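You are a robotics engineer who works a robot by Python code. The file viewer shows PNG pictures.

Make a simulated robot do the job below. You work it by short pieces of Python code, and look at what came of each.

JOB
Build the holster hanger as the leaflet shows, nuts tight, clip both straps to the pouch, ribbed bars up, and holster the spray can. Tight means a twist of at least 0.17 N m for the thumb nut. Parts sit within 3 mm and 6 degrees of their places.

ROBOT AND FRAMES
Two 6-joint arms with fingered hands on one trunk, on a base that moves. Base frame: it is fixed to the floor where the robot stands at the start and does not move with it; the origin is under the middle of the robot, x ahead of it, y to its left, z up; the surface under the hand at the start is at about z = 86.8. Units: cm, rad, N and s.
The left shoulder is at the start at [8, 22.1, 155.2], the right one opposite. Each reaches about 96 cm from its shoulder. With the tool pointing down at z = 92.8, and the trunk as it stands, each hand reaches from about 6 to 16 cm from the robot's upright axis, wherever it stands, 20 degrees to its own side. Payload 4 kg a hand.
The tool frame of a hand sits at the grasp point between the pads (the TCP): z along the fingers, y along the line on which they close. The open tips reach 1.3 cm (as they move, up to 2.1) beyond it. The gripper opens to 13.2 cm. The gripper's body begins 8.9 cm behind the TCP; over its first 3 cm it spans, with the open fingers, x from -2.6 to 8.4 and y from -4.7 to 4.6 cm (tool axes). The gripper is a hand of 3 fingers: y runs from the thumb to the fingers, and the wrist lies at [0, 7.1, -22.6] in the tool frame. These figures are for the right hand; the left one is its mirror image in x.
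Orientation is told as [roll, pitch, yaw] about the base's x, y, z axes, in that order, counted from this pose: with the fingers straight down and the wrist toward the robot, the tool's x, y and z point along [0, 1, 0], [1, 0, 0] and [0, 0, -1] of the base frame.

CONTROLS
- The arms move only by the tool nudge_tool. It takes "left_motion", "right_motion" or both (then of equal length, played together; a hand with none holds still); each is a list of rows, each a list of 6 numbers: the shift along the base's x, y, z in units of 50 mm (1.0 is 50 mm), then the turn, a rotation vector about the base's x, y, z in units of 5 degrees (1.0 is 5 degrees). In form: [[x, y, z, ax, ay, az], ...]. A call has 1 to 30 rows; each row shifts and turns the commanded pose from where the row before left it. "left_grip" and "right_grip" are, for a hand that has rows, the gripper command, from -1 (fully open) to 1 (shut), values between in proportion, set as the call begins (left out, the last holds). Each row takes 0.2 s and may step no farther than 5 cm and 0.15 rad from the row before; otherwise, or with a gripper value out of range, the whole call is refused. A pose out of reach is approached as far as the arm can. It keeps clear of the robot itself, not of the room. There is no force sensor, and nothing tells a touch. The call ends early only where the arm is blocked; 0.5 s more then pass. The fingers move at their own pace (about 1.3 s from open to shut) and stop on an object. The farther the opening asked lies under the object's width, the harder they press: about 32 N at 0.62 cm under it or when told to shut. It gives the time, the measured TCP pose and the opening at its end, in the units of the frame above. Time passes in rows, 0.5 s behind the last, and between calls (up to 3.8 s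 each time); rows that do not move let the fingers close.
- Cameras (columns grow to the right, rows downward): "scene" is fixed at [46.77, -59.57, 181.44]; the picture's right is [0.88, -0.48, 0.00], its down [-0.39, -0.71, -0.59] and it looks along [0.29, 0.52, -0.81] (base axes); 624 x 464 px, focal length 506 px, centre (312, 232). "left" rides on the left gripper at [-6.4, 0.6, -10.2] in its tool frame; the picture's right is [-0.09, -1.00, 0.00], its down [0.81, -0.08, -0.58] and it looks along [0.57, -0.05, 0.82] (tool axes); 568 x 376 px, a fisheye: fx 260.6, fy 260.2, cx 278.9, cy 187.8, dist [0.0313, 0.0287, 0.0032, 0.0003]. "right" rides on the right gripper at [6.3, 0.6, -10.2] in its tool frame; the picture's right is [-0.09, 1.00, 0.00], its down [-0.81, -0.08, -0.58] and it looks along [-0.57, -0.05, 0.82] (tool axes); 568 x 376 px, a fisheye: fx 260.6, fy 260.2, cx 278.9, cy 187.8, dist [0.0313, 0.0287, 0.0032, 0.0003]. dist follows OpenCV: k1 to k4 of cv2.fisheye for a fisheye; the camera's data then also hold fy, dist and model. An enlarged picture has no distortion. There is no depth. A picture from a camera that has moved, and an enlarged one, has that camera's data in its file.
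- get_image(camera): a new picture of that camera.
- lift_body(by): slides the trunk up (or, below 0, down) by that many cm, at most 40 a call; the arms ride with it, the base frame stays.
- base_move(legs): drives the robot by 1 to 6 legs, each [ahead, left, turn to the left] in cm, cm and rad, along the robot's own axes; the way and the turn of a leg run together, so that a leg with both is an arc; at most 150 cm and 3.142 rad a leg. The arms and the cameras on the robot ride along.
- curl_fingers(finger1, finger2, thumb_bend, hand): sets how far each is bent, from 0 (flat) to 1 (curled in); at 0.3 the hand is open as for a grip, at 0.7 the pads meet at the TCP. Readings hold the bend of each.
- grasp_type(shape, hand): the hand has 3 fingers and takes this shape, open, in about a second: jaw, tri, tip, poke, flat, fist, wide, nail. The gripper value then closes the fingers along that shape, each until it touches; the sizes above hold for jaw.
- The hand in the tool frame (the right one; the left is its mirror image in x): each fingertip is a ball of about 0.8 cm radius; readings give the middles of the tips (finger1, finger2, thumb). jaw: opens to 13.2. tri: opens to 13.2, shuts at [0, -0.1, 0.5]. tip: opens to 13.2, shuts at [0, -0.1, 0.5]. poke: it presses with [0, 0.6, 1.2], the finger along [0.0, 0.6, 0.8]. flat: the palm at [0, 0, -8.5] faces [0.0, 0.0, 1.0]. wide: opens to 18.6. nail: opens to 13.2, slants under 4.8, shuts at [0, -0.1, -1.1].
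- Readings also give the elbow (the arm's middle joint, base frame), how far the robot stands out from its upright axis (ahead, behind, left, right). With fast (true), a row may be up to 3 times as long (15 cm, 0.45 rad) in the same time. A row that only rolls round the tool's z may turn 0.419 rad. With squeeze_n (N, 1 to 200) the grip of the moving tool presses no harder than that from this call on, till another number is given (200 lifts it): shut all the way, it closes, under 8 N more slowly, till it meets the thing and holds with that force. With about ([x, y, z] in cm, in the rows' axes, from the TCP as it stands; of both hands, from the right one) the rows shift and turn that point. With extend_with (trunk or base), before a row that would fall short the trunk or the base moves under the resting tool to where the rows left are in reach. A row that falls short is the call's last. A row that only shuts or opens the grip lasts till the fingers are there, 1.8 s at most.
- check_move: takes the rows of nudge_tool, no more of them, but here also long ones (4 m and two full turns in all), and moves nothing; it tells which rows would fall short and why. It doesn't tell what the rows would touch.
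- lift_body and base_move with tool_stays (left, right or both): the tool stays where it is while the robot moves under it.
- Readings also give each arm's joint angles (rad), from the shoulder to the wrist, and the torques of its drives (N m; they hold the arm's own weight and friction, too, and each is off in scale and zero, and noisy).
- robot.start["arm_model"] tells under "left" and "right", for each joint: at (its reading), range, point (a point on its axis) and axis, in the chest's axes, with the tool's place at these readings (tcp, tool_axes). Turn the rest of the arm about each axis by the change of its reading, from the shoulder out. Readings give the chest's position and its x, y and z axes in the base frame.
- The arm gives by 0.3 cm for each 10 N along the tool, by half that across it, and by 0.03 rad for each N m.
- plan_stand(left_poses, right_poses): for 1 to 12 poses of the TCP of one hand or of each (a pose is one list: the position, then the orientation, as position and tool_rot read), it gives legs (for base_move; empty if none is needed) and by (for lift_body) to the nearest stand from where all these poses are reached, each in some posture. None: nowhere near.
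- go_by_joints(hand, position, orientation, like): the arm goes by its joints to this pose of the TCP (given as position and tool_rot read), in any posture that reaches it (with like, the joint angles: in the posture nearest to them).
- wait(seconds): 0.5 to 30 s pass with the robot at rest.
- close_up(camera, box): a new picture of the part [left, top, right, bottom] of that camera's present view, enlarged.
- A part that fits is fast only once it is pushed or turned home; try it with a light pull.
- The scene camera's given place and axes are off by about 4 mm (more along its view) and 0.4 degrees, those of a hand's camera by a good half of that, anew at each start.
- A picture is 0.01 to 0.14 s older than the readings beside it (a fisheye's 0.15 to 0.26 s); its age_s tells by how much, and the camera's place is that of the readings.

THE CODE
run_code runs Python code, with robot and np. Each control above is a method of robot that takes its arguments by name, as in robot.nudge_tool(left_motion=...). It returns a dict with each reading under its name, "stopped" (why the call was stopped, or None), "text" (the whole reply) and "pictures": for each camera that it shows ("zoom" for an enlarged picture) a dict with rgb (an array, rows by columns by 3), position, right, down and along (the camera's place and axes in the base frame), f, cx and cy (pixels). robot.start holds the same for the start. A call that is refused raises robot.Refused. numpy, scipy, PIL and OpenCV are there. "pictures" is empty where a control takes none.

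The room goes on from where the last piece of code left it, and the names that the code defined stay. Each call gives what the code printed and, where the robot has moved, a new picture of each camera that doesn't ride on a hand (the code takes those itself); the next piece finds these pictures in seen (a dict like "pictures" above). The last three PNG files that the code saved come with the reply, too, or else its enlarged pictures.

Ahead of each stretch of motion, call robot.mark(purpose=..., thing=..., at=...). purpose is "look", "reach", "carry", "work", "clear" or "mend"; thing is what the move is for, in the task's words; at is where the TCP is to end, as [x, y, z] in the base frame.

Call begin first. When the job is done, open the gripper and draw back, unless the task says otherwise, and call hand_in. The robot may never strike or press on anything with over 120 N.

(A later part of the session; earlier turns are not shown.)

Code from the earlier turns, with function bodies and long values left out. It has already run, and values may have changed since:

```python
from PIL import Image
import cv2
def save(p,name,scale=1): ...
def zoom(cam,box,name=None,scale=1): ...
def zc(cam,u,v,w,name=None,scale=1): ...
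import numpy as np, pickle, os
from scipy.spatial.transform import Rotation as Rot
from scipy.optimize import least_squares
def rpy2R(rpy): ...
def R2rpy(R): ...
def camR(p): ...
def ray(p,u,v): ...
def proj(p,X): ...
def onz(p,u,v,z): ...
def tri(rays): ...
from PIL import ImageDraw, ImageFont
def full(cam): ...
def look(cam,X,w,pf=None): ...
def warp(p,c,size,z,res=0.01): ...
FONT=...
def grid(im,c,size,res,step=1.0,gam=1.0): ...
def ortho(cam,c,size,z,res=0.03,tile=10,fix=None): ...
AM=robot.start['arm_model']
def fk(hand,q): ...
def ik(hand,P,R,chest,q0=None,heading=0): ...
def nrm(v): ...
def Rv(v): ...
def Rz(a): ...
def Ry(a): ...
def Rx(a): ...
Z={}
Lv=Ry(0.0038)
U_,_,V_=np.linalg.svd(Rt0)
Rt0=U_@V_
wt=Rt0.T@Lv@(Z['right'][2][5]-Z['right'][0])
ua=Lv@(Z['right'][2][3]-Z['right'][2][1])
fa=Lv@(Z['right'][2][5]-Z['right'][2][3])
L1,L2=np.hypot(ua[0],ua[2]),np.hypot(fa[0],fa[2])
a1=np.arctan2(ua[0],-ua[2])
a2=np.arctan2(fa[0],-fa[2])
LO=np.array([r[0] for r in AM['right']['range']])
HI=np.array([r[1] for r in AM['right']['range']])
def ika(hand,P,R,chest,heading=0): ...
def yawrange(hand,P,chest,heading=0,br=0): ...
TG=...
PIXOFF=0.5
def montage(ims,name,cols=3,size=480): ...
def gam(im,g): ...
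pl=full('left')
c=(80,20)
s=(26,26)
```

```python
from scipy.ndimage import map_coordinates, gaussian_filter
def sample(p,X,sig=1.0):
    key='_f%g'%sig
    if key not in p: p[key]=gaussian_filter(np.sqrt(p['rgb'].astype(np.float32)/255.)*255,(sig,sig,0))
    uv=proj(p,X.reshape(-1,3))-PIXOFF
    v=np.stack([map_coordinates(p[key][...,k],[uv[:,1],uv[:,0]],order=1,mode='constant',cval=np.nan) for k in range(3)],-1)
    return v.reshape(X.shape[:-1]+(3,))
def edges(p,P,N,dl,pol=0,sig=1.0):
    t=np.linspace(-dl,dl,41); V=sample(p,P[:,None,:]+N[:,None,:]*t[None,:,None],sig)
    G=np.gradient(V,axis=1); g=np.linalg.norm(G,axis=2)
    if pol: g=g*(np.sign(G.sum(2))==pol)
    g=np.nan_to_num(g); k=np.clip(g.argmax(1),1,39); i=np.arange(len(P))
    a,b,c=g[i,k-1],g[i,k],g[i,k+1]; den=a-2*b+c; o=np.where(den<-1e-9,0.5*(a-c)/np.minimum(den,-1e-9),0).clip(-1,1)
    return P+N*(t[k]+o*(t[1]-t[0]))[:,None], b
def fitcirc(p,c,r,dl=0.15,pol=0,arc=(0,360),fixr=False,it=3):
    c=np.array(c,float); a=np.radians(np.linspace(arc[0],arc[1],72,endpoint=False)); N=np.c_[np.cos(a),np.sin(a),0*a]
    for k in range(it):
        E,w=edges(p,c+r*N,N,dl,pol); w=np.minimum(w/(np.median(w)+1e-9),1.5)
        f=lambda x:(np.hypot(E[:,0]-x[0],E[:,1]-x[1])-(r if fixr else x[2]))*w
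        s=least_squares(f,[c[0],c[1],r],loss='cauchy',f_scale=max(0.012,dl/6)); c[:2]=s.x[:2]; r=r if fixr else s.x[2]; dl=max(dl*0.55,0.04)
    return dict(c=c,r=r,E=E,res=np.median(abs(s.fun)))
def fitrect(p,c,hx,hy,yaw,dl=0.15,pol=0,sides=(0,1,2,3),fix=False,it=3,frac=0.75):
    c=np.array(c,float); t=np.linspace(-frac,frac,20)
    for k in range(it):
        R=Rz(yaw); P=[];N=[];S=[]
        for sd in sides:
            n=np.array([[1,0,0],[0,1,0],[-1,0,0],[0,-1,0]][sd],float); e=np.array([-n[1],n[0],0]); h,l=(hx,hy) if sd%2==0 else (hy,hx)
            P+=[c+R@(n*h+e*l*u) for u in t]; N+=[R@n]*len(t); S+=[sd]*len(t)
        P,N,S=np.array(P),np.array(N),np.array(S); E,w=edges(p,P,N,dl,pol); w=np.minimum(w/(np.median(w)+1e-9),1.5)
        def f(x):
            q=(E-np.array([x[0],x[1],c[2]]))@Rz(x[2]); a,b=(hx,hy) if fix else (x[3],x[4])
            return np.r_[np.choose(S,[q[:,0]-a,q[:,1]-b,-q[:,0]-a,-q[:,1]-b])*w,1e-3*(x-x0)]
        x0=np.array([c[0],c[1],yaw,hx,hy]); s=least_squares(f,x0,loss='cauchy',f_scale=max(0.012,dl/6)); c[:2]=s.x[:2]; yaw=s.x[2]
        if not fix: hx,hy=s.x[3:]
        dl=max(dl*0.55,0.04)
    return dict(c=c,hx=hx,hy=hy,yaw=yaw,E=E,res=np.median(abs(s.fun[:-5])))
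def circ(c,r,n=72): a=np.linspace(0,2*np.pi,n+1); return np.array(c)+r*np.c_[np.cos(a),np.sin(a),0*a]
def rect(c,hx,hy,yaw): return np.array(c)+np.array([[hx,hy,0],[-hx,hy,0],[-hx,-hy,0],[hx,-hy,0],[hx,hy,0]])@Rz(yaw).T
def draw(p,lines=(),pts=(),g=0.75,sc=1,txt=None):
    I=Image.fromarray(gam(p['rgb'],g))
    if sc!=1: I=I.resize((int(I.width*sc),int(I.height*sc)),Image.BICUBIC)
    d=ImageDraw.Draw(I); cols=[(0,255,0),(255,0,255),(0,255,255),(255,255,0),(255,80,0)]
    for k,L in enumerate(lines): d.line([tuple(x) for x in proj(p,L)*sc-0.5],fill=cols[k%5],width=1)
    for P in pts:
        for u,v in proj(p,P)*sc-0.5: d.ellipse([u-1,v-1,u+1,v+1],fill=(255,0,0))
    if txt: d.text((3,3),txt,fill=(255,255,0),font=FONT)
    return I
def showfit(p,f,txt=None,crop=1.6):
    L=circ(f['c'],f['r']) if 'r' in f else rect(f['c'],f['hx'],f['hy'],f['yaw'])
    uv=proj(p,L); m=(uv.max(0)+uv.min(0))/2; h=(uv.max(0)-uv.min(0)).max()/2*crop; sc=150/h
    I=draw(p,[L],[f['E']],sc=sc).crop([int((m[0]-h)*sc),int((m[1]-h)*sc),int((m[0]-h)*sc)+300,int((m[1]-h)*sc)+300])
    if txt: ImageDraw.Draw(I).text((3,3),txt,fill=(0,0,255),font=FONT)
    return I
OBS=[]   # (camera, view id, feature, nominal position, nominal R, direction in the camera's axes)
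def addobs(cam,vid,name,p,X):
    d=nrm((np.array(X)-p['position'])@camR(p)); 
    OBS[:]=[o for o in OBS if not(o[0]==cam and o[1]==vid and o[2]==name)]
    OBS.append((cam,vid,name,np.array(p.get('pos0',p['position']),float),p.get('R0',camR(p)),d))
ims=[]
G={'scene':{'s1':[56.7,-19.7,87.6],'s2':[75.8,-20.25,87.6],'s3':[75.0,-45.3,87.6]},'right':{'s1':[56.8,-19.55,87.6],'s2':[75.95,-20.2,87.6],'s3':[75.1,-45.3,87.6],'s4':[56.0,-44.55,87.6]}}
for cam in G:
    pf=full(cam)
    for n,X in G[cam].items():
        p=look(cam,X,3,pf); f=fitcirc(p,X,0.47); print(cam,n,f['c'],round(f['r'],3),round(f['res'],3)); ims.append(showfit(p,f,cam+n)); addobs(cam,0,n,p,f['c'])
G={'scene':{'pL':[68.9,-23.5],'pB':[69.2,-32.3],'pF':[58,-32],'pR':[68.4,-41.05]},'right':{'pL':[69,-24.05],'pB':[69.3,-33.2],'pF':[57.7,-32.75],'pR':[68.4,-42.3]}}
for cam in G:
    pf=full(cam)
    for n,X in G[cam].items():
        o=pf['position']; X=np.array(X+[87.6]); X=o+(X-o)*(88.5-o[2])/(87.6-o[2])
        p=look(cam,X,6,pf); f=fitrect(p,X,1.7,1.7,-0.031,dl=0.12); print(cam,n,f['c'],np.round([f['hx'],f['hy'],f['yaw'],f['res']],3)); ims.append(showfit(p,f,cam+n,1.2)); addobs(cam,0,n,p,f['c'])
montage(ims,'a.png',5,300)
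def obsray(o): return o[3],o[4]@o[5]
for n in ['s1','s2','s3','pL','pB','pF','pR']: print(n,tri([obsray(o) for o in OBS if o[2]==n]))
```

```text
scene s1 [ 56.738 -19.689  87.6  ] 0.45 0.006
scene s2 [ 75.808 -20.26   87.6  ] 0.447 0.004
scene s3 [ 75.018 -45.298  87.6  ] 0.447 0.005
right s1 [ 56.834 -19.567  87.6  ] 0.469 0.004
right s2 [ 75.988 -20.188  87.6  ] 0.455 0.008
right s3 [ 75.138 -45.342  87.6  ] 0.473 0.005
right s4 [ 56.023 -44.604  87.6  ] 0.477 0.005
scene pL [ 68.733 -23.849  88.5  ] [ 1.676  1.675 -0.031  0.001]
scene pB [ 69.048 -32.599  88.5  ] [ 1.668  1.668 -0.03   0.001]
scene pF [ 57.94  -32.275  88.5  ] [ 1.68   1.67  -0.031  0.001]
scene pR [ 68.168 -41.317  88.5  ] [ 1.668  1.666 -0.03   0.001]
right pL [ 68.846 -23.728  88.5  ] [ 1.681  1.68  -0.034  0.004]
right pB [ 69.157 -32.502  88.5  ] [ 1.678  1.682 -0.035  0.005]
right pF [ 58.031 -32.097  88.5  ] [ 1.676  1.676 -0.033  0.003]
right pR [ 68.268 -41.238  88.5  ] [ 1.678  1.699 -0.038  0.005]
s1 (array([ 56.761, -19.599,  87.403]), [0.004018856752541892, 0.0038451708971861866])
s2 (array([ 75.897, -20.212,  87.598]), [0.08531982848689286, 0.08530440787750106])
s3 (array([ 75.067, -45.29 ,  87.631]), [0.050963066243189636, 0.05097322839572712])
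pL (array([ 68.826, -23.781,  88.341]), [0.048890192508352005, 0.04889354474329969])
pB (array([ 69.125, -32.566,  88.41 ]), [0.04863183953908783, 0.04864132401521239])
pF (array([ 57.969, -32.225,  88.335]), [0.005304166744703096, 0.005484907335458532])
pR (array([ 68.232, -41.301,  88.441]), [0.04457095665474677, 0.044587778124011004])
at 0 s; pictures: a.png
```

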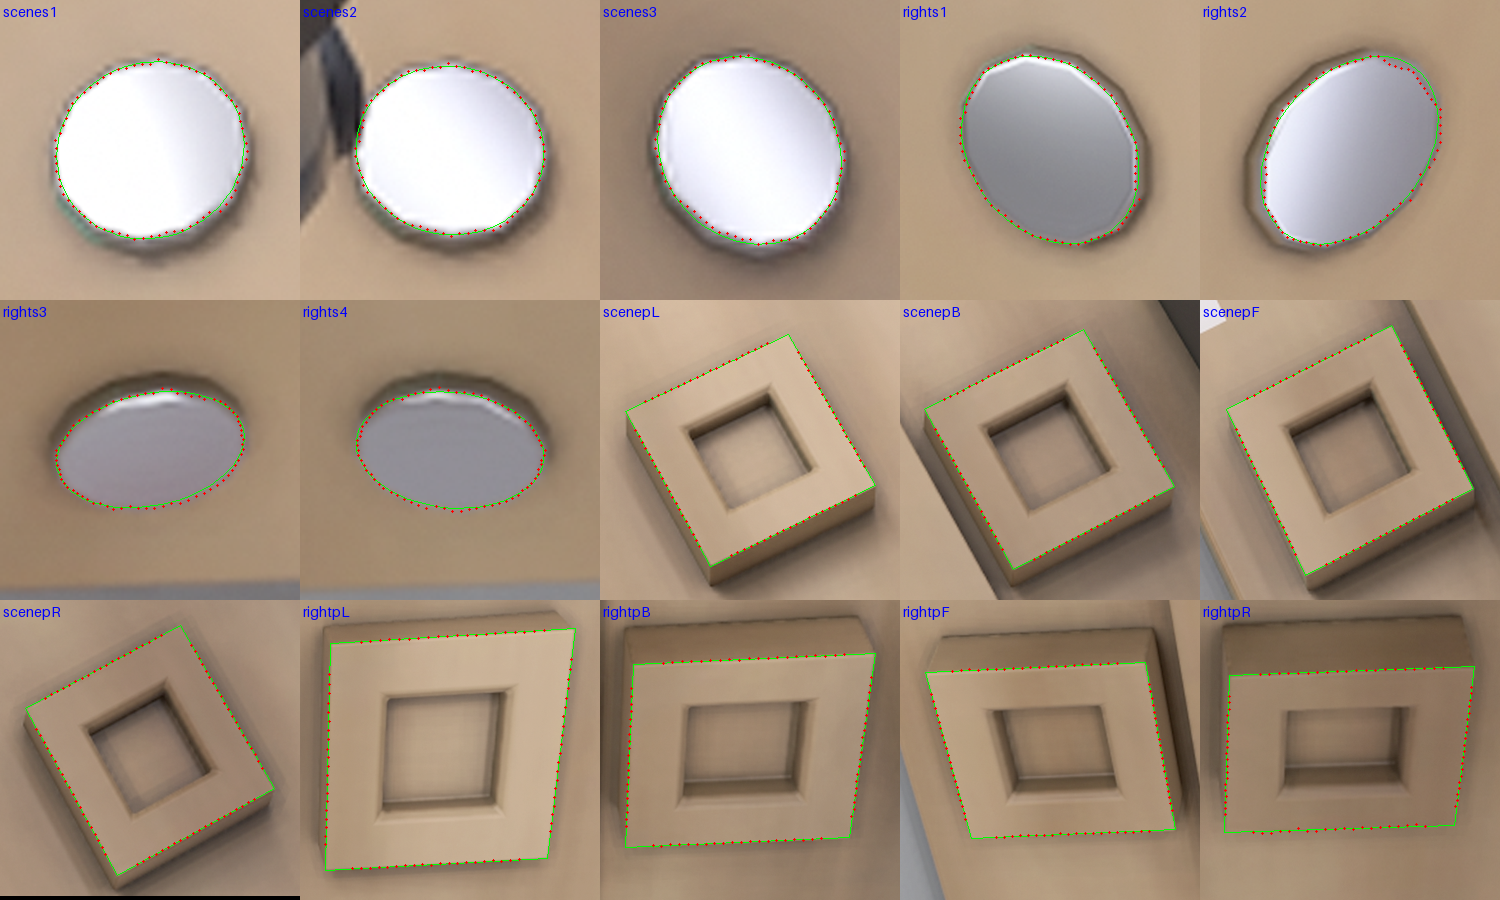

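```python
def relift(pf,xy,z0,z): o=pf['position']; X=np.array(list(xy)+[z0],float); return o+(X-o)*(z-o[2])/(z0-o[2])
ps=full('scene'); pl=full('left')
# picks: scene top view at z 86.6, left top view at z 87.6
pick={'w1':((75.5,28.1),(75.6,26.75),0.85),'w2':((76.55,23.6),(76.6,22.27),0.85),'w3':((77.55,19.1),(77.6,17.8),0.85),'w4':((78.55,14.6),(78.6,13.3),0.85),
'n1':((72.35,24.5),(72.3,22.9),1.2),'n2':((73.1,20.6),(73.05,18.93),1.2),'sp1':((81.05,21.05),(81.05,19.83),0.85),
'h1':((88.7,22.95),(89.05,21.2),0.33),'tS1':((74.35,15.8),(74.3,12.47),0.2),'tB1':((81.95,29.35),(82.35,27.4),0.2)}
ims=[]; PT={}
for n,(a,b,r) in pick.items():
    X,e=tri([(ps['position'],nrm(np.r_[a,86.6]-ps['position'])),(pl['position'],nrm(np.r_[b,87.6]-pl['position']))])
    out=[]
    for cam,pf,xy,z0 in (('scene',ps,a,86.6),('left',pl,b,87.6)):
        Y=relift(pf,xy,z0,X[2]); p=look(cam,Y,4,pf); f=fitcirc(p,Y,r,dl=0.1); ims.append(showfit(p,f,cam+n)); addobs(cam,0,n,p,f['c']); out.append(round(f['r'],3))
    X,e=tri([obsray(o) for o in OBS if o[2]==n]); PT[n]=X; print(n,X,np.round(e,2),out)
montage(ims,'a.png',5,300)
```

```text
w1 [75.212 26.365 88.361] [0.17 0.17] [np.float64(0.885), np.float64(0.87)]
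w2 [76.198 22.044 88.335] [0.16 0.16] [np.float64(0.89), np.float64(0.878)]
w3 [77.188 17.721 88.299] [0.14 0.14] [np.float64(0.892), np.float64(0.883)]
w4 [78.18  13.388 88.267] [0.14 0.14] [np.float64(0.89), np.float64(0.886)]
n1 [72.003 22.614 88.722] [0.17 0.17] [np.float64(1.16), np.float64(1.151)]
n2 [72.707 18.823 88.696] [0.18 0.18] [np.float64(1.202), np.float64(1.151)]
sp1 [80.607 19.685 88.255] [0.13 0.13] [np.float64(0.892), np.float64(0.88)]
h1 [87.681 20.828 89.104] [0.08 0.08] [np.float64(0.342), np.float64(0.343)]
tS1 [73.471 12.88  90.348] [0.15 0.15] [np.float64(0.196), np.float64(0.198)]
tB1 [80.696 26.082 90.181] [0.07 0.07] [np.float64(0.198), np.float64(0.284)]
at 0 s; pictures: a.png
```

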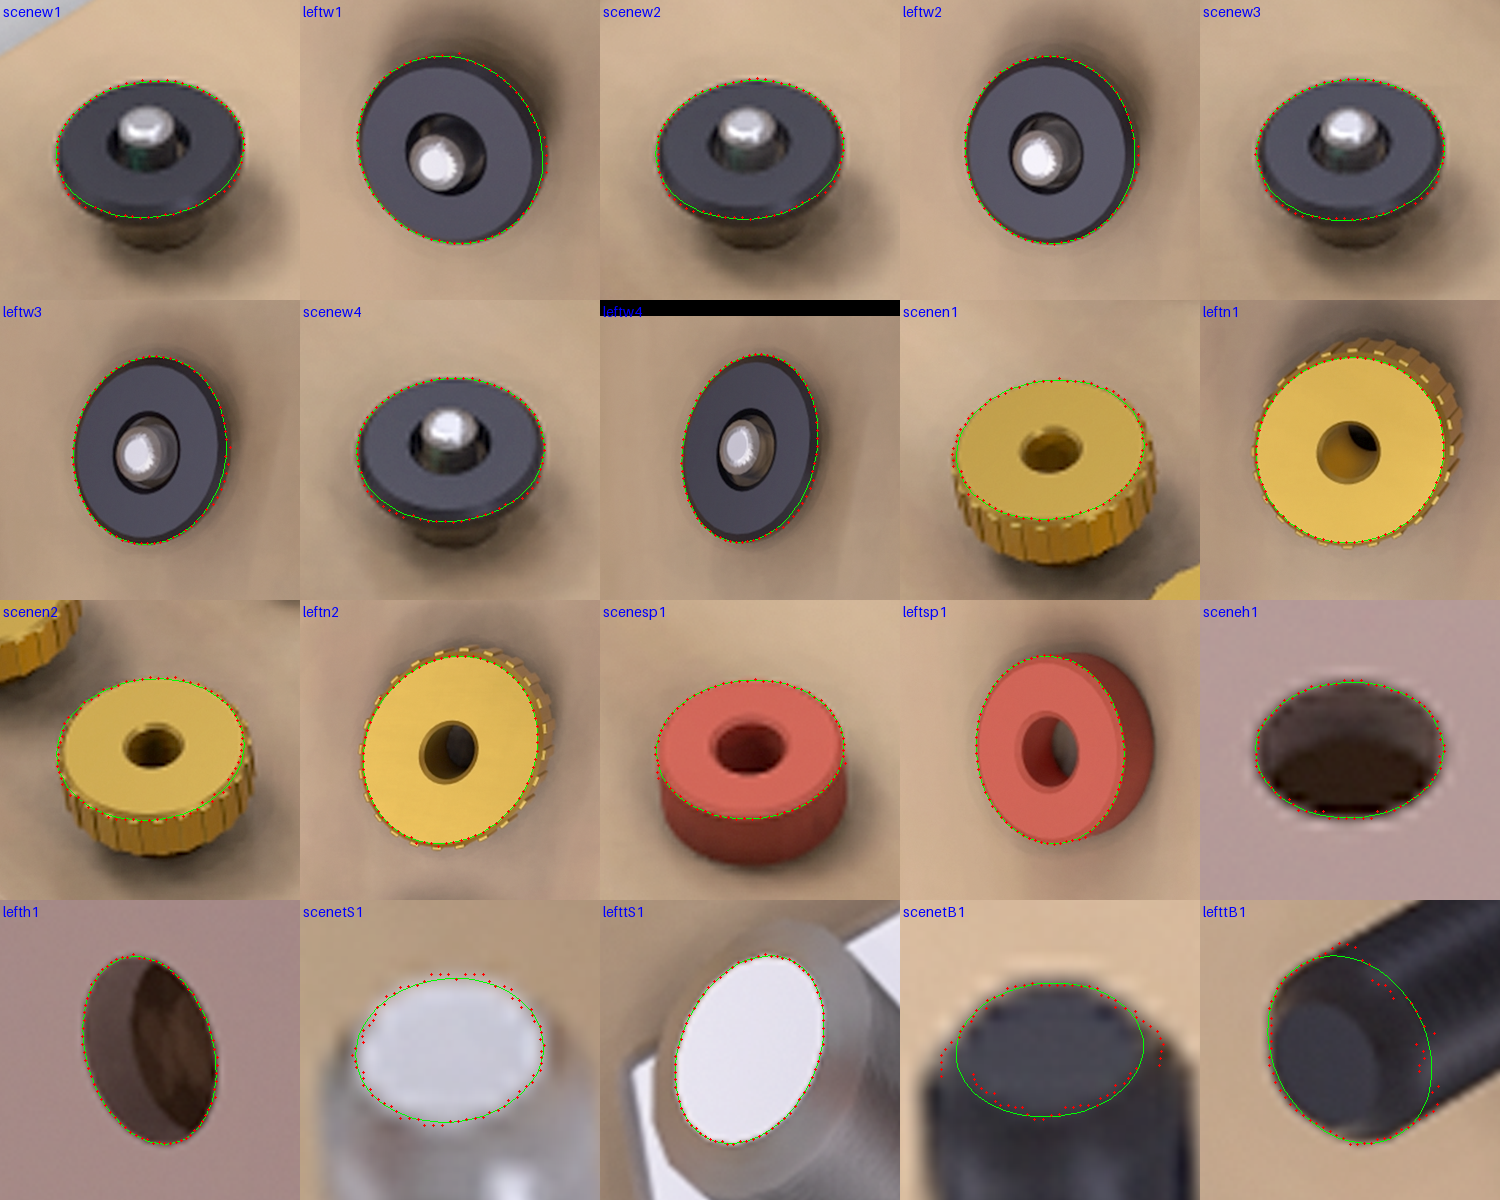

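```python
OBS[:]=[o for o in OBS if o[2]!='tB1']
def side(p,c,w=4,h=4.5,res=0.008,z0=86.8,g=0.7,az=None):
    """picture laid on the upright plane through c that faces the camera; grid in z"""
    c=np.array(c,float); v=c[:2]-p['position'][:2]; v=nrm(v) if az is None else np.array([np.cos(az),np.sin(az)]); e=np.array([v[1],-v[0],0])
    W,H=int(w/res),int(h/res); jj,ii=np.meshgrid(np.arange(W),np.arange(H))
    X=np.array([c[0],c[1],0])+((jj+.5)*res-w/2)[...,None]*e+(z0+h-(ii+.5)*res)[...,None]*np.array([0,0,1.])
    uv=(proj(p,X.reshape(-1,3))-PIXOFF).reshape(H,W,2).astype(np.float32)
    I=Image.fromarray(gam(cv2.remap(p['rgb'],uv[...,0],uv[...,1],cv2.INTER_CUBIC),g)); d=ImageDraw.Draw(I,'RGBA')
    for z in np.arange(np.ceil(z0*2)/2,z0+h,0.5): i=(z0+h-z)/res; d.line([(0,i),(W,i)],fill=(0,255,255,70)); d.text((2,i),'%g'%z,fill=(255,255,0),font=FONT)
    for x in np.arange(-np.floor(w),w,0.5): j=(x+w/2)/res; d.line([(j,0),(j,H)],fill=(0,255,255,140 if x==0 else 50))
    return I
def top(p,c,w,z,step=0.5,g=0.75,n=480): return grid(warp(p,c,w,z,w/n)[0],c,w,w/n,step,g)
ims=[]
for X in ([73.47,12.88,89],[80.65,25.95,89],[80.6,19.68,88],[72.7,18.82,88],[77.19,17.72,88],[87.68,20.83,88.5]):
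    ims.append(side(look('scene',X,6,ps),X,4,4.5,z0=86.5))
montage(ims,'a.png',3,480)
pr=full('right'); ims=[]
p=look('right',[68.85,-23.73,88.4],4.5,pr); ims.append(top(p,[68.85,-23.73],4,88.5,0.2,n=700))
p=look('scene',[68.73,-23.85,88.4],5,ps); ims.append(top(p,[68.73,-23.85],4,88.5,0.2,n=700))
montage(ims,'b.png',2,700)
ims=[]
for cam,pf,X,yaw in (('scene',ps,[73.45,12.95,87.85],0.45),('left',pl,[73.55,12.85,87.85],0.45),('scene',ps,[80.65,26.0,87.85],0.6),('left',pl,[81,26.3,87.85],0.6)):
    p=look(cam,X,4,pf); ims.append(top(p,X,3,87.85,0.2))
montage(ims,'c.png',2,480)
```

```text
at 0 s; pictures: a.png, b.png, c.png
```

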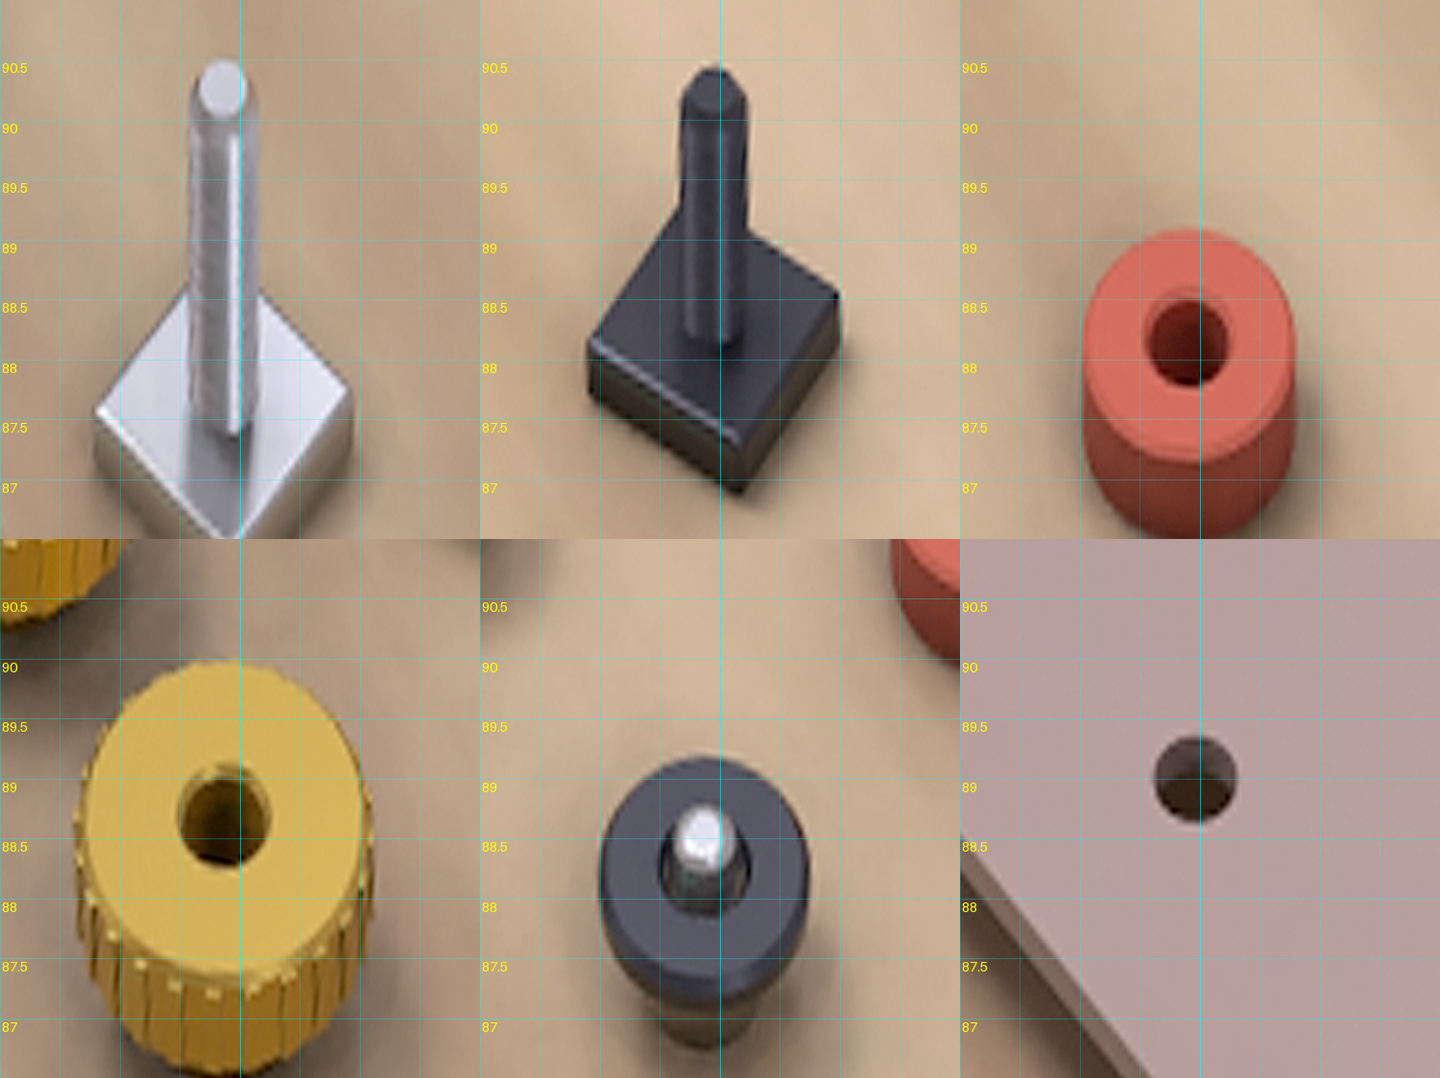

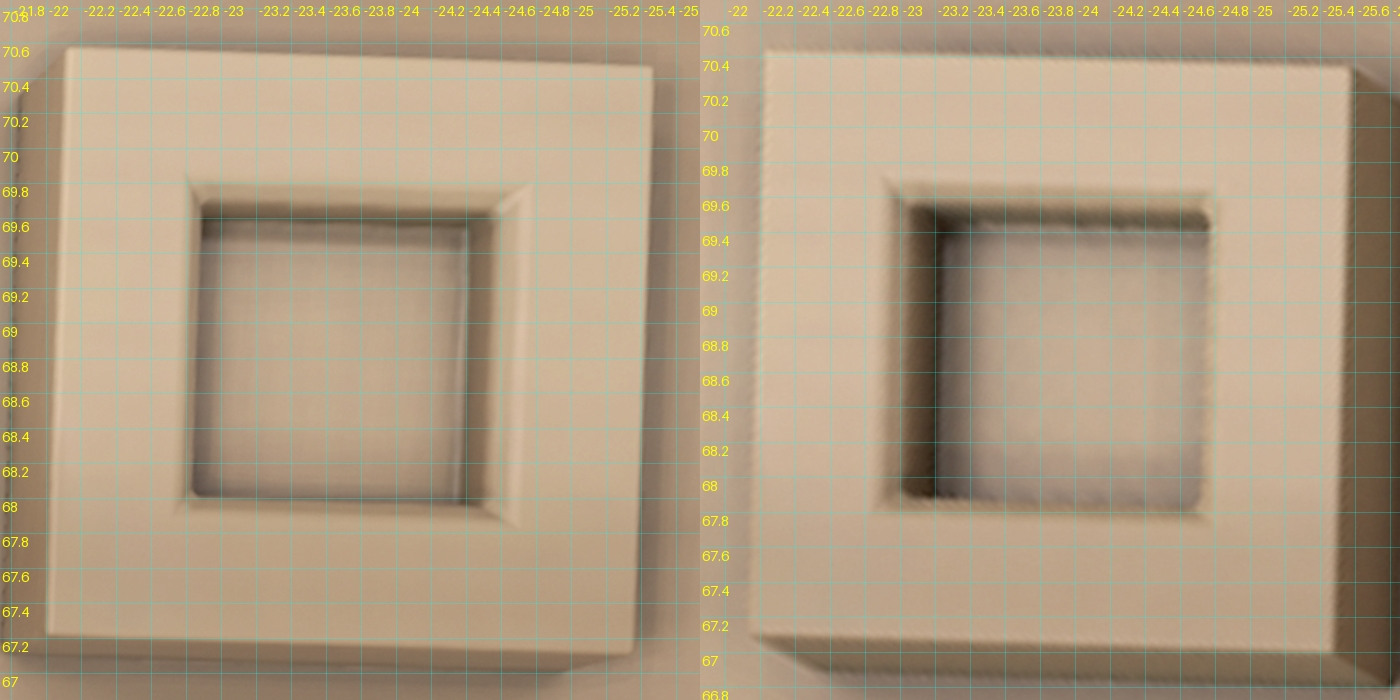

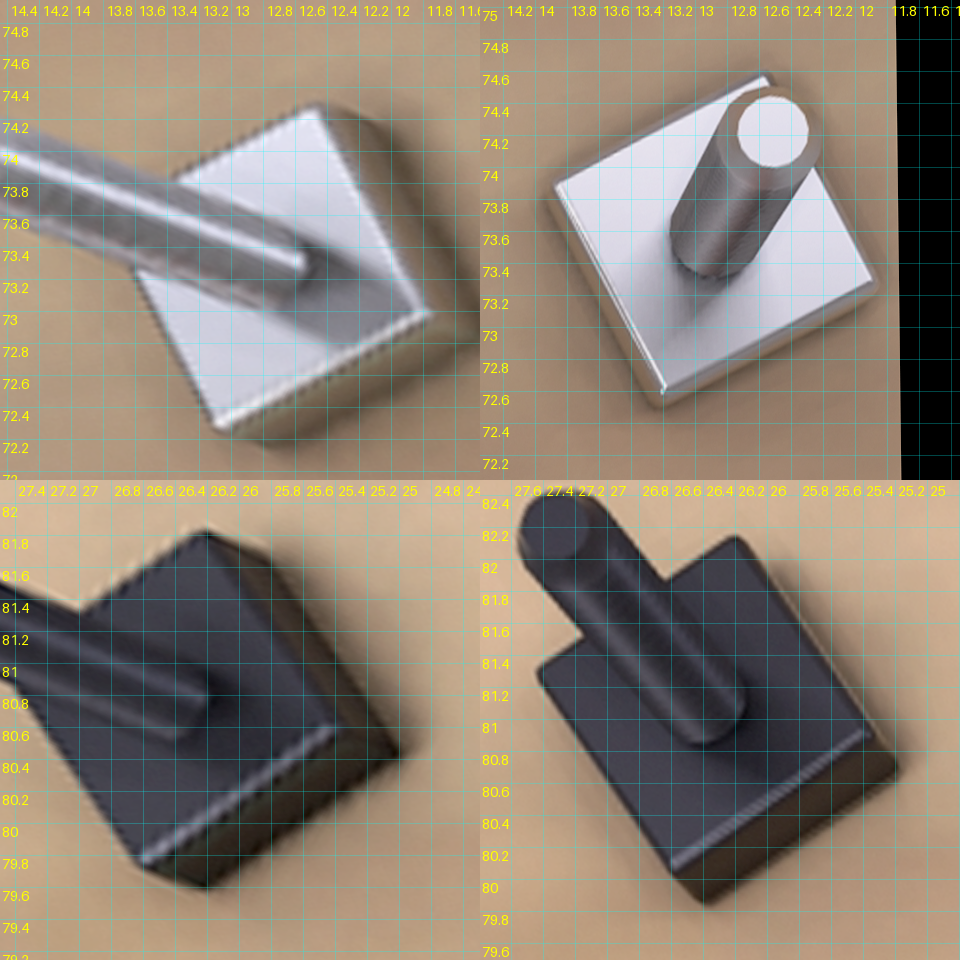

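```python
from scipy.spatial.transform import Slerp
S=dict(robot.start); LOG=[]
def upd(r):
    for k,v in r.items():
        if k not in('pictures',): S[k]=v
    if r.get('stopped'): print('STOPPED:',r['stopped'])
    return r
def pose(h='right'): return np.array(S[h+'_position'],float),rpy2R(S[h+'_tool_rot'])
def Y(deg): return rpy2R([0,0,np.radians(deg)])
def yawof(R): return np.degrees(np.arctan2(R[1,1],R[0,1]))
def plan(p0,R_0,wps,v=4.5,w=0.14,rnd=3.0,vend=None,acc=0.45,n=None):
    """poses along a rounded path through wps [(pos,R)], eased at both ends"""
    P=[np.array(p0,float)];Rs=[R_0]
    for p,R in wps: P.append(np.array(p,float)); Rs.append(Rs[-1] if R is None else R)
    P=np.array(P); RR=Rot.from_matrix(np.array(Rs)); K=len(P)-1; sl=Slerp(np.arange(K+1),RR)
    L=np.linalg.norm(np.diff(P,axis=0),axis=1)
    def lin(t): return np.stack([np.interp(t,np.arange(K+1),P[:,k]) for k in range(3)],-1)
    t=np.linspace(0,K,200*K+1); Q=lin(t); RQ=sl(t).as_matrix()
    for k in range(1,K):
        if min(L[k-1],L[k])<1e-6: continue
        rr=rnd[k-1] if hasattr(rnd,'__len__') else rnd
        a=min(rr/L[k-1],0.5); b=min(rr/L[k],0.5)
        m=(t>k-a)&(t<k+b)
        if rr<=0 or not m.any(): continue
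        u=np.where(t[m]<k,(t[m]-(k-a))/a*0.5,0.5+(t[m]-k)/b*0.5)[:,None]
        Q[m]=(1-u)**2*lin(k-a)+2*u*(1-u)*P[k]+u**2*lin(k+b)
    RQ=Rot.from_matrix(RQ); dp=np.linalg.norm(np.diff(Q,axis=0),axis=1); dr=(RQ[1:]*RQ[:-1].inv()).magnitude()
    vv=np.array(v if hasattr(v,'__len__') else [v]*K,float)[np.minimum(t[:-1].astype(int),K-1)]
    dc=np.maximum(dp/vv,dr/w)+1e-9; c=np.r_[0,np.cumsum(dc)]; cm=(c[1:]+c[:-1])/2
    sp=np.minimum(1,np.minimum(np.sqrt(2*acc*cm+0.02),np.sqrt(2*acc*(c[-1]-cm)+0.02)))
    T=np.r_[0,np.cumsum(dc/sp)]; N=n or max(1,int(np.ceil(T[-1]-1e-6)))
    ti=np.interp(np.linspace(0,T[-1],N+1),T,t)
    return np.stack([np.interp(ti,t,Q[:,k]) for k in range(3)],-1), sl(np.clip(ti,0,K))
def torows(P,RR): return np.c_[np.diff(P,axis=0)/5,np.degrees((RR[1:]*RR[:-1].inv()).as_rotvec())/5]
def margins(h,P,RR,chest=None,heading=None):
    chest=np.array(S['chest position'] if chest is None else chest,float); heading=S['robot x, y, heading'][2] if heading is None else heading
    out=[]
    for p,R in zip(P,RR.as_matrix()):
        o=ika(h,p,R,chest,heading); out.append(o[0][1] if o else -9)
    return np.round(out,2)
p0,R_0=pose('right')
P,RR=plan(p0,R_0,[([63,-22.7,101],Y(-50)),([60,-22.7,102],Y(-135))]); rowsR=torows(P,RR); print(len(rowsR),margins('right',P,RR))
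p1,R_1=pose('left')
PL,RL=plan(p1,R_1,[([66,24,122],rpy2R([0,-0.95,0]))],n=len(rowsR)); rowsL=torows(PL,RL); print(margins('left',PL,RL))
print(robot.check_move(right_motion=rowsR.tolist(),left_motion=rowsL.tolist())['text'])
hd=0.35
for cz in (158,150,146,142,138):
    ch=np.array([14.6,11.2,cz]); print(cz)
    for P_ in ([58,-32,90],[69,-23.8,90],[69,-32.5,90],[68.2,-41.3,90],[80,-43.5,90],[73.5,13,89.5],[80.7,26,89.5],[92,7.5,89.5],[96,8,89],[92,22,89.5]): print('  %-20s'%P_,yawrange('right',P_,ch,hd))
```

```text
19 [-9.    0.01 -0.02 -0.05 -0.07 -0.07 -0.06 -0.04 -0.01  0.04  0.09  0.15  0.21  0.28  0.35  0.42  0.49  0.56  0.61  0.64]
[ 0.2   0.19  0.18  0.16  0.14  0.11  0.09  0.07  0.05  0.04  0.02  0.01  0.   -0.01 -0.02 -0.03 -0.03 -0.03 -0.04 -0.04]
left hand would fall short: row 14, 19 (row 14: joint 5 at its end (1 is at the shoulder); short by 0.9 cm and 0.0 rad; no clear posture reaches the last pose from here; it does with the base -7.1 cm ahead and 7.1 to the left; it does with the tool turned by [0.105, -0.192, 0.157] rad about the base axes; with extend_with the robot looks for a place from which the rows are in reach)
right hand would fall short: row 2, 3, 4, 5, 6, 7 (row 2: joint 5 at its end (1 is at the shoulder); short by 0.4 cm and 0.052 rad; another posture of the arm reaches the last pose; with extend_with the robot looks for a place from which the rows are in reach)
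left fingertips at the last pose, as now bent (base frame): [[70.6, 22.8, 127.9], [70.6, 25.2, 127.9], [61.9, 24.0, 115.8]]
right fingertips at the last pose, as now bent (base frame): [[55.4, -28.9, 101.6], [53.7, -27.2, 101.6], [65.1, -17.5, 101.7]]
158
  [58, -32, 90]        ######|#xxxxx|######|###x###
  [69, -23.8, 90]      ######|####xx|######|#######
  [69, -32.5, 90]      ######|######|######|####x##
  [68.2, -41.3, 90]    ######|......|..####|###x###
  [80, -43.5, 90]      ......|......|......|....#..
  [73.5, 13, 89.5]     ######|######|....##|#######
  [80.7, 26, 89.5]     .#x##.|......|......|.......
  [92, 7.5, 89.5]      ......|......|......|.......
  [96, 8, 89]          ......|......|......|.......
  [92, 22, 89.5]       ......|......|......|.......
150
  [58, -32, 90]        #####x|xxxxxx|xx####|###x###
  [69, -23.8, 90]      ######|#xxxxx|xxx###|#######
  [69, -32.5, 90]      ######|#xxxxx|xx####|####x##
  [68.2, -41.3, 90]    ######|#xxxxx|x#####|###x###
  [80, -43.5, 90]      ###...|......|.....#|####x##
  [73.5, 13, 89.5]     ##x###|#####x|xxxxxx|#######
  [80.7, 26, 89.5]     ##x###|##....|......|...####
  [92, 7.5, 89.5]      #x###.|......|......|....###
  [96, 8, 89]          ......|......|......|.......
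  [92, 22, 89.5]       ......|......|......|.......
146
  [58, -32, 90]        #####x|xxxxxx|xxx###|###x###
  [69, -23.8, 90]      ######|xxxxxx|xxxx##|#######
  [69, -32.5, 90]      ######|xxxxxx|xxx###|####x##
  [68.2, -41.3, 90]    ######|xxxxxx|xx####|###x###
  [80, -43.5, 90]      ####..|......|....##|####x##
  [73.5, 13, 89.5]     ##x###|####xx|xxxxxx|x######
  [80.7, 26, 89.5]     ##x###|####..|......|..#####
  [92, 7.5, 89.5]      #x####|......|......|..#####
  [96, 8, 89]          #x##..|......|......|.....##
  [92, 22, 89.5]       ##x#..|......|......|......#
142
  [58, -32, 90]        ####xx|xxxxxx|xxxx##|###x###
  [69, -23.8, 90]      #####x|xxxxxx|xxxx##|####x##
  [69, -32.5, 90]      #####x|xxxxxx|xxxx##|####x##
  [68.2, -41.3, 90]    #####x|xxxxxx|xxx###|###x###
  [80, -43.5, 90]      ######|......|...###|####x##
  [73.5, 13, 89.5]     ##x###|###xxx|xxxxxx|x######
  [80.7, 26, 89.5]     ##x###|#####.|......|.######
  [92, 7.5, 89.5]      #x####|##....|......|.######
  [96, 8, 89]          #x###.|......|......|....###
  [92, 22, 89.5]       ##x###|......|......|.....##
138
  [58, -32, 90]        ###xxx|xxxxxx|xxxx##|###x###
  [69, -23.8, 90]      #####x|xxxxxx|xxxxx#|####xx#
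  [69, -32.5, 90]      #####x|xxxxxx|xxxx##|####x##
  [68.2, -41.3, 90]    ####xx|xxxxxx|xxx###|###x###
  [80, -43.5, 90]      ######|#.....|..####|####x##
  [73.5, 13, 89.5]     ##x###|###xxx|xxxxxx|xx#####
  [80.7, 26, 89.5]     ##x###|######|.....x|#######
  [92, 7.5, 89.5]      #x####|###...|......|#######
  [96, 8, 89]          #x####|......|......|...####
  [92, 22, 89.5]       ##x###|#.....|......|....###
at 0 s; pictures: scene
```

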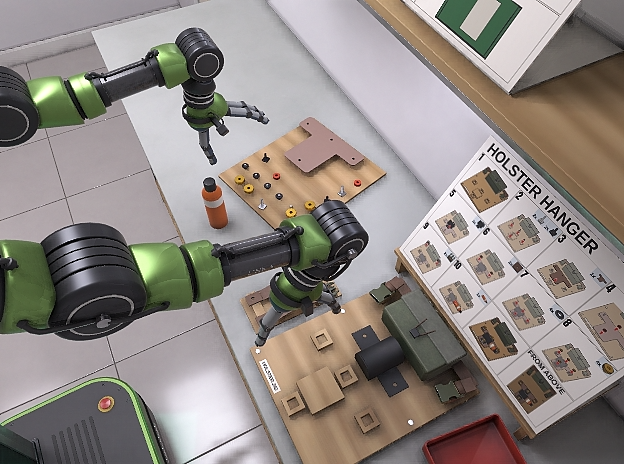

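```python
def G(op): return float(np.clip(1-2*op/13.2,-1,1))
def st(h='right'):
    p,R=pose(h); print('t=%.1f'%S['time_s'],p,'rpy',np.degrees(S[h+'_tool_rot']).round(2),'open',S[h+'_opening'],'tips',S[h+'_fingertips'],'bend',S[h+'_bend'],'chest',S['chest position'])
p0,R_0=pose('right')
P,RR=plan(p0,R_0,[([64.8,-22.7,98.0],Y(-35)),([62,-22.7,98.8],Y(-80)),([58,-22.7,101.5],Y(-135))]); rowsR=torows(P,RR); print(len(rowsR),margins('right',P,RR))
PL,RL=plan(p1,R_1,[([66,24,122],rpy2R([0,-1.2,0]))],n=len(rowsR)); rowsL=torows(PL,RL); print(margins('left',PL,RL))
t=robot.check_move(right_motion=rowsR.tolist(),left_motion=rowsL.tolist())['text']; print(t)
if t.startswith('every row') or 'fall short' not in t:
    robot.mark(purpose='reach',thing='silver bolt',at=[73.5,12.9,90])
    r=upd(robot.grasp_type(shape='tri',hand='right')); st()
    r=upd(robot.nudge_tool(right_motion=rowsR.tolist(),left_motion=rowsL.tolist(),right_grip=G(2.6))); print(r['text']); print(r['pictures'].keys())
    save(full('right'),'a.png',2)
```

```text
19 [-9.   -9.   -9.   -9.   -9.    0.07  0.07  0.07  0.09  0.12  0.16  0.2   0.26  0.32  0.38  0.44  0.5   0.56  0.61  0.63]
[0.2  0.19 0.18 0.17 0.16 0.15 0.14 0.14 0.14 0.15 0.16 0.17 0.19 0.2  0.22 0.24 0.26 0.27 0.28 0.28]
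every row is in reach
left fingertips at the last pose, as now bent (base frame): [[69.0, 22.8, 128.9], [69.0, 25.2, 128.9], [63.5, 24.0, 115.0]]
right fingertips at the last pose, as now bent (base frame): [[53.4, -28.9, 101.1], [51.7, -27.2, 101.1], [63.0, -17.5, 101.2]]
t=0.9 [ 64.19 -22.67  98.67] rpy [ 0.11  0.11 -0.06] open 13.18 tips [[1.19, 7.38, 0.53], [-1.22, 7.47, 0.52], [0.0, -7.45, 0.4]] bend [0.3, 0.3, 0.3] chest [0.61, 0.06, 155.26]
time_s: 6.0
left_position: [65.94, 23.92, 122.06]
left_tool_rot: [-0.007, -1.202, 0.009]
left_opening: 13.18
left_shape: jaw
left_bend: [0.3, 0.3, 0.3]
left_fingertips: [[-1.15, 7.33, 0.6], [1.19, 7.43, 0.43], [0.08, -7.51, 0.39]]
left_joint angles: [0.049, 0.166, 0.0, 2.072, 0.028, -1.733, -0.038]
left_joint torques: [-0.82, 11.05, 1.61, 6.52, 0.1, 0.68, 0.1]
left_elbow: [18.07, 22.43, 118.97]
right_position: [57.8, -22.82, 101.57]
right_tool_rot: [-0.006, -0.005, -2.353]
right_opening: 2.68
right_shape: tri
right_bend: [0.62, 0.62, 0.62]
right_fingertips: [[1.13, 2.12, 0.5], [-1.19, 2.09, 0.52], [-0.09, -2.18, 0.39]]
right_joint angles: [0.127, 0.195, 0.0, 1.635, 0.545, -1.393, 2.25]
right_joint torques: [0.43, 11.7, -0.21, 7.38, 0.12, 0.1, -0.21]
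right_elbow: [18.94, -23.55, 119.12]
left joints allow a turn about the tool's z of: [2.967, -3.142]
right joints allow a turn about the tool's z of: [0.698, -1.047]
trunk travel left (down, up): [-80.5, 3.5]
robot x, y, heading: [-0.25, 0.12, -0.0]
stands out: [70.0, 29.0, 29.6, 33.8]
chest position: [0.28, 0.01, 155.12]
chest axes: [[1.0, 0.0, -0.0024], [0.0, 1.0, 0.0001], [0.0024, -0.0001, 1.0]]
dict_keys([])
at 6 s; pictures: scene, a.png
```

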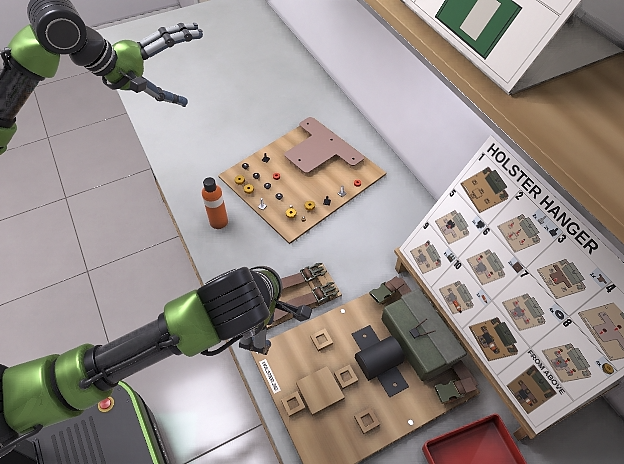

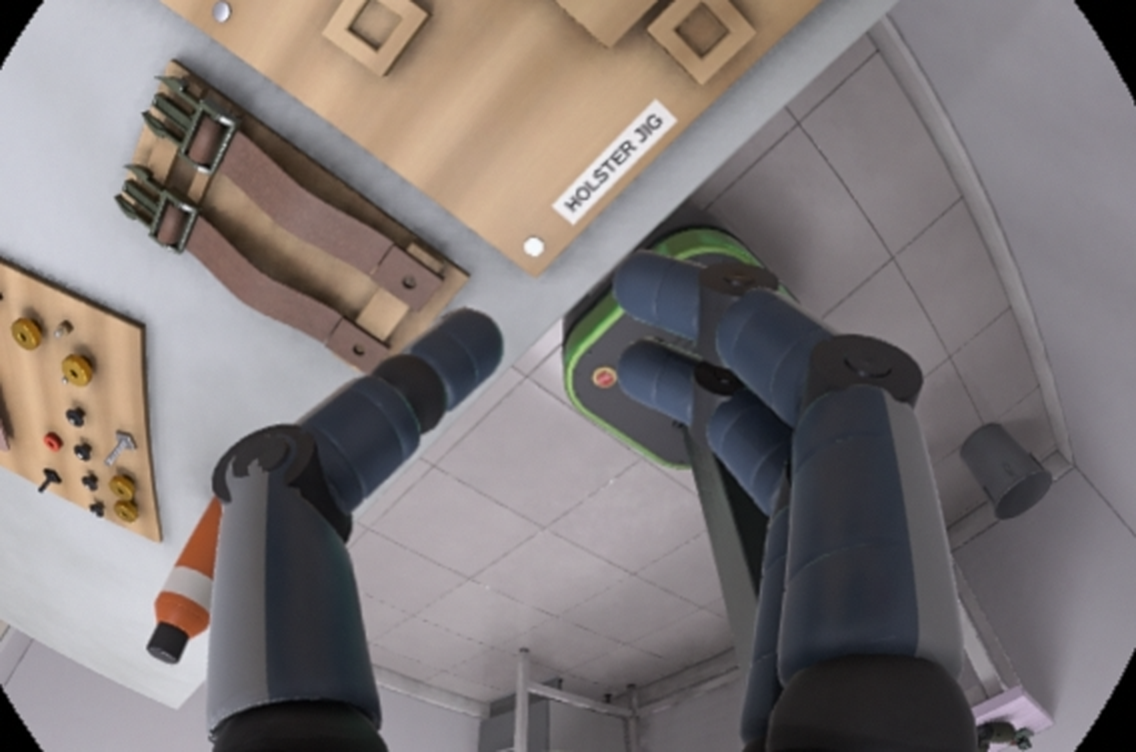

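```python
pr=full('right'); ps=full('scene')
def tipsW(h='right'):
    p,R=pose(h); return p+np.array(S[h+'_fingertips'])@R.T
def sphere(p,c,r):
    d=nrm(c-p['position']); D=np.linalg.norm(c-p['position']); a=nrm(np.cross(d,[0.3,0.2,1])); b=np.cross(d,a); t=np.linspace(0,2*np.pi,60)
    return c-d*r*r/D+r*np.sqrt(1-r*r/D/D)*(np.outer(np.cos(t),a)+np.outer(np.sin(t),b))
p=zoom('right',[170,70,410,270]); draw(p,[sphere(p,t,0.8) for t in tipsW()],g=0.55,sc=1.8).save('a.png')
c=(67,-11); s=(24,16)
A=grid(ortho('scene',c,s,88.5,0.025,tile=8),c,s,0.025,1,0.8); B=grid(ortho('right',c,s,88.5,0.025,tile=8),c,s,0.025,1,0.8)
montage([A,B],'b.png',2,640)
ims=[]
FE={}
for n in ['s1','s2','s3','pL','pB','pF','pR']: FE[n]=tri([obsray(o) for o in OBS if o[2]==n])[0]
for n in ['s1','s2','pL','pF']:
    X=FE[n].copy(); X[2]=87.6 if n[0]=='s' else 88.45
    p=look('right',X,3 if n[0]=='s' else 6,pr)
    f=fitcirc(p,X,0.46,dl=0.25) if n[0]=='s' else fitrect(p,X,1.675,1.675,-0.031,dl=0.3,it=4)
    print(n,f['c'],f['res'],f.get('yaw'),f.get('hx'),f.get('hy')); ims.append(showfit(p,f,n,1.3)); addobs('right',1,n,p,f['c'])
montage(ims,'c.png',4,300)
```

```text
s1 [ 56.544 -19.878  87.6  ] 0.005601342861828035 None None None
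s2 [ 75.653 -20.499  87.6  ] 0.006137004885165645 None None None
pL [ 68.583 -24.055  88.45 ] 0.0009430487399549714 -0.030991640791737853 1.6797323151826231 1.6775887851094184
pF [ 57.785 -32.515  88.45 ] 0.0007119507591595456 -0.0314416875805466 1.7354945090386036 1.6877562718531423
at 6 s; pictures: a.png, b.png, c.png
```

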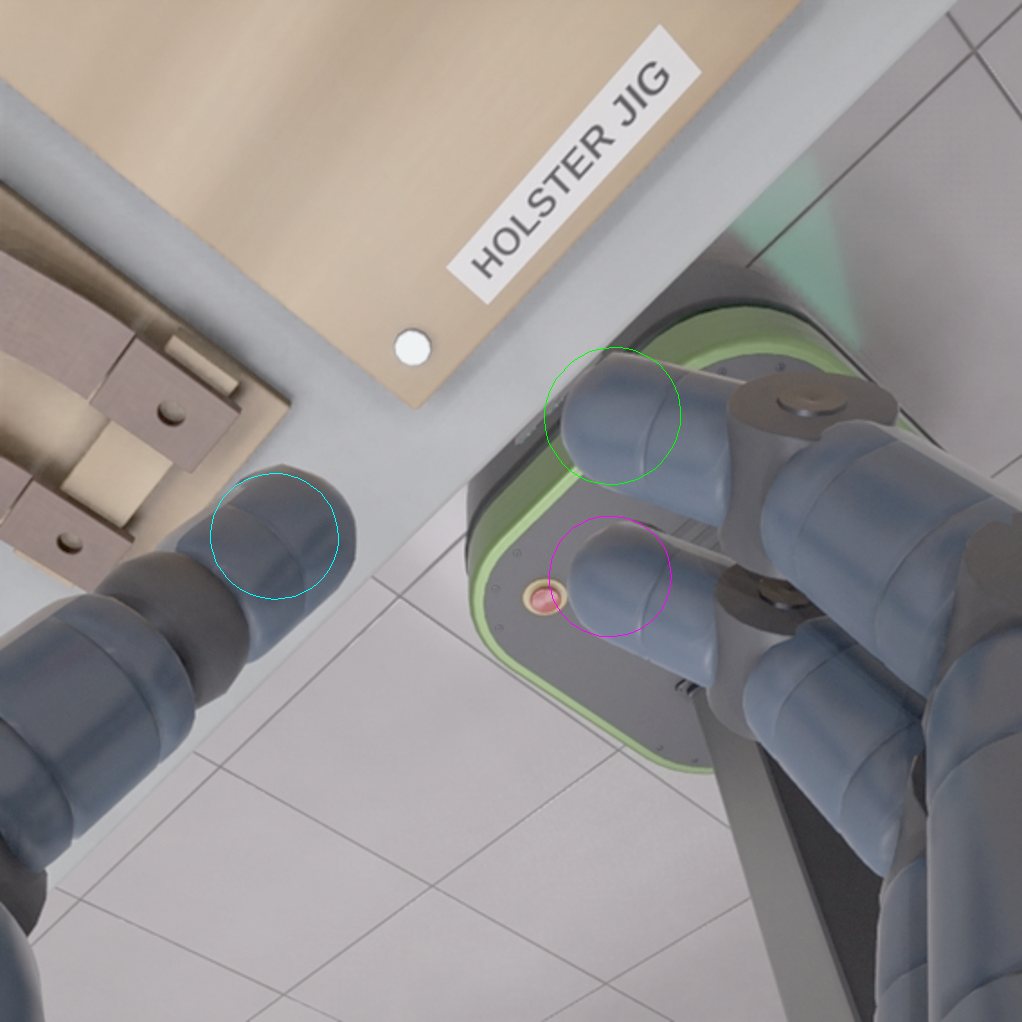

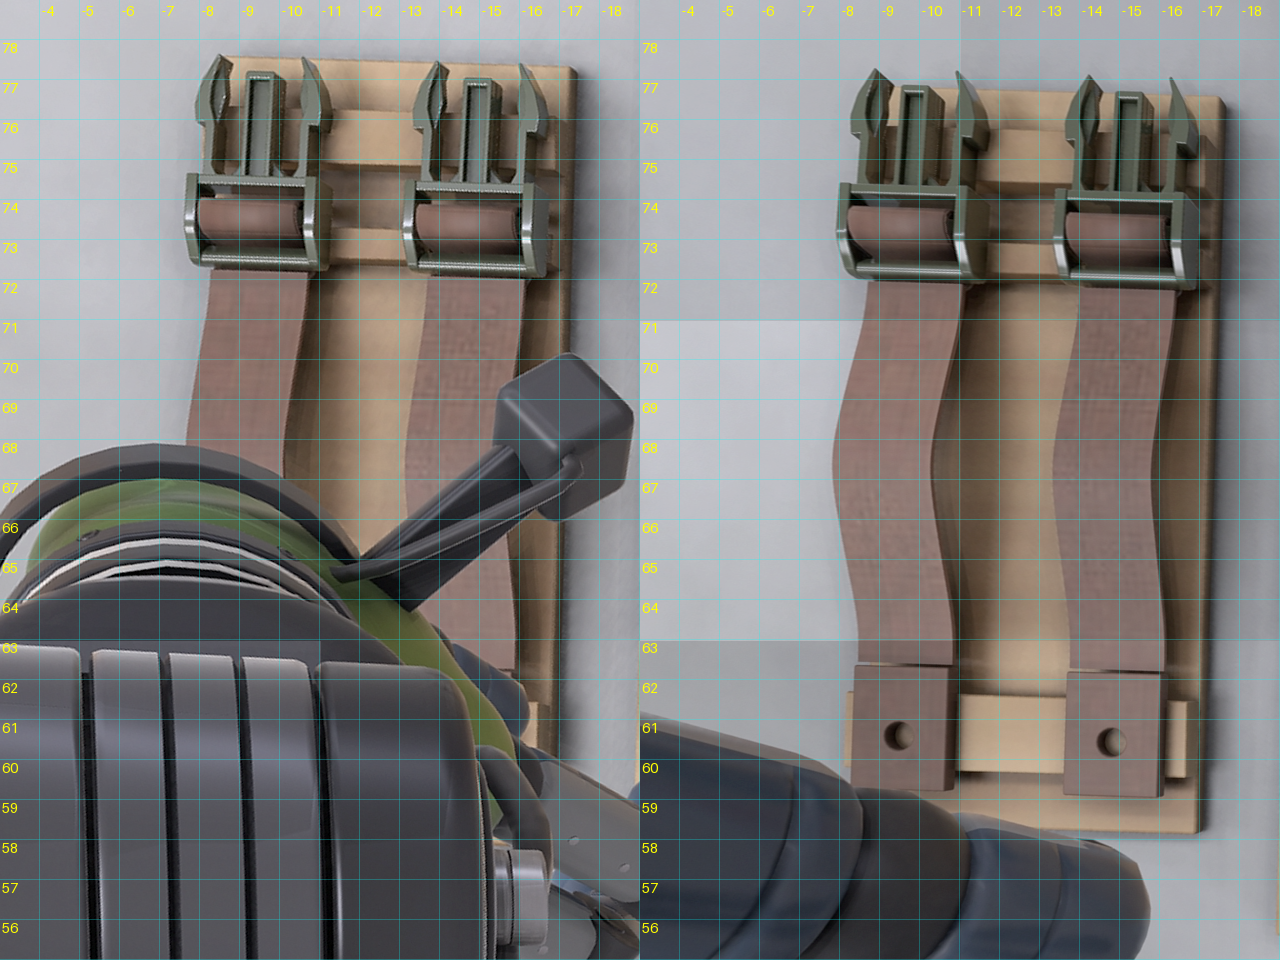

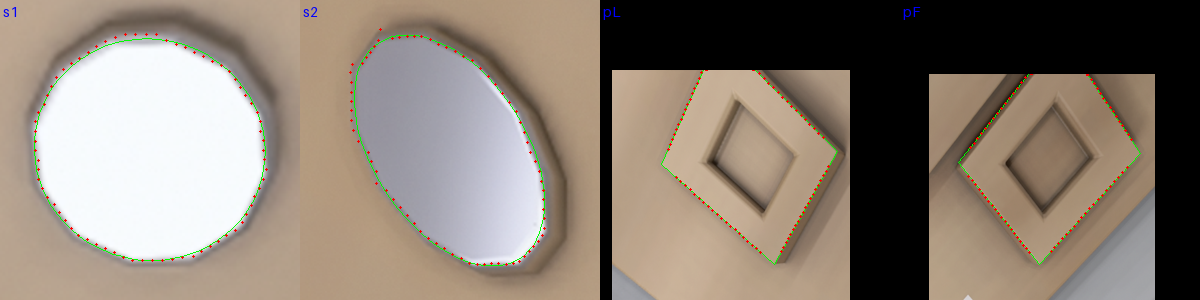

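```python
pl=full('left')
T=tipsW('left'); ims=[]
p=look('scene',T[2],7,ps); ims.append(draw(p,[sphere(p,T[2],0.8)],g=0.6))
p=look('scene',T[0],7,ps); ims.append(draw(p,[sphere(p,T[0],0.8),sphere(p,T[1],0.8)],g=0.6))
p=look('left',T[2],4,pl); ims.append(draw(p,[sphere(p,T[2],0.8)],g=0.6))
p=look('left',T[0],4,pl); ims.append(draw(p,[sphere(p,T[0],0.8),sphere(p,T[1],0.8)],g=0.6))
montage(ims,'a.png',2,620)
X=np.array([57.785,-32.515,88.45]); p=look('right',X,6,pr); f=fitrect(p,X-[0.05,0,0],1.68,1.68,-0.031,dl=0.06,fix=True); print(f['c'],f['res']); 
f=fitrect(p,X+[0.05,0,0],1.68,1.68,-0.031,dl=0.06,fix=True); print(f['c'],f['res']); showfit(p,f).resize((600,600)).save('b.png')
```

```text
[ 57.742 -32.516  88.45 ] 0.007256424520691205
[ 57.843 -32.517  88.45 ] 0.0024900994430539503
at 6 s; pictures: a.png, b.png
```

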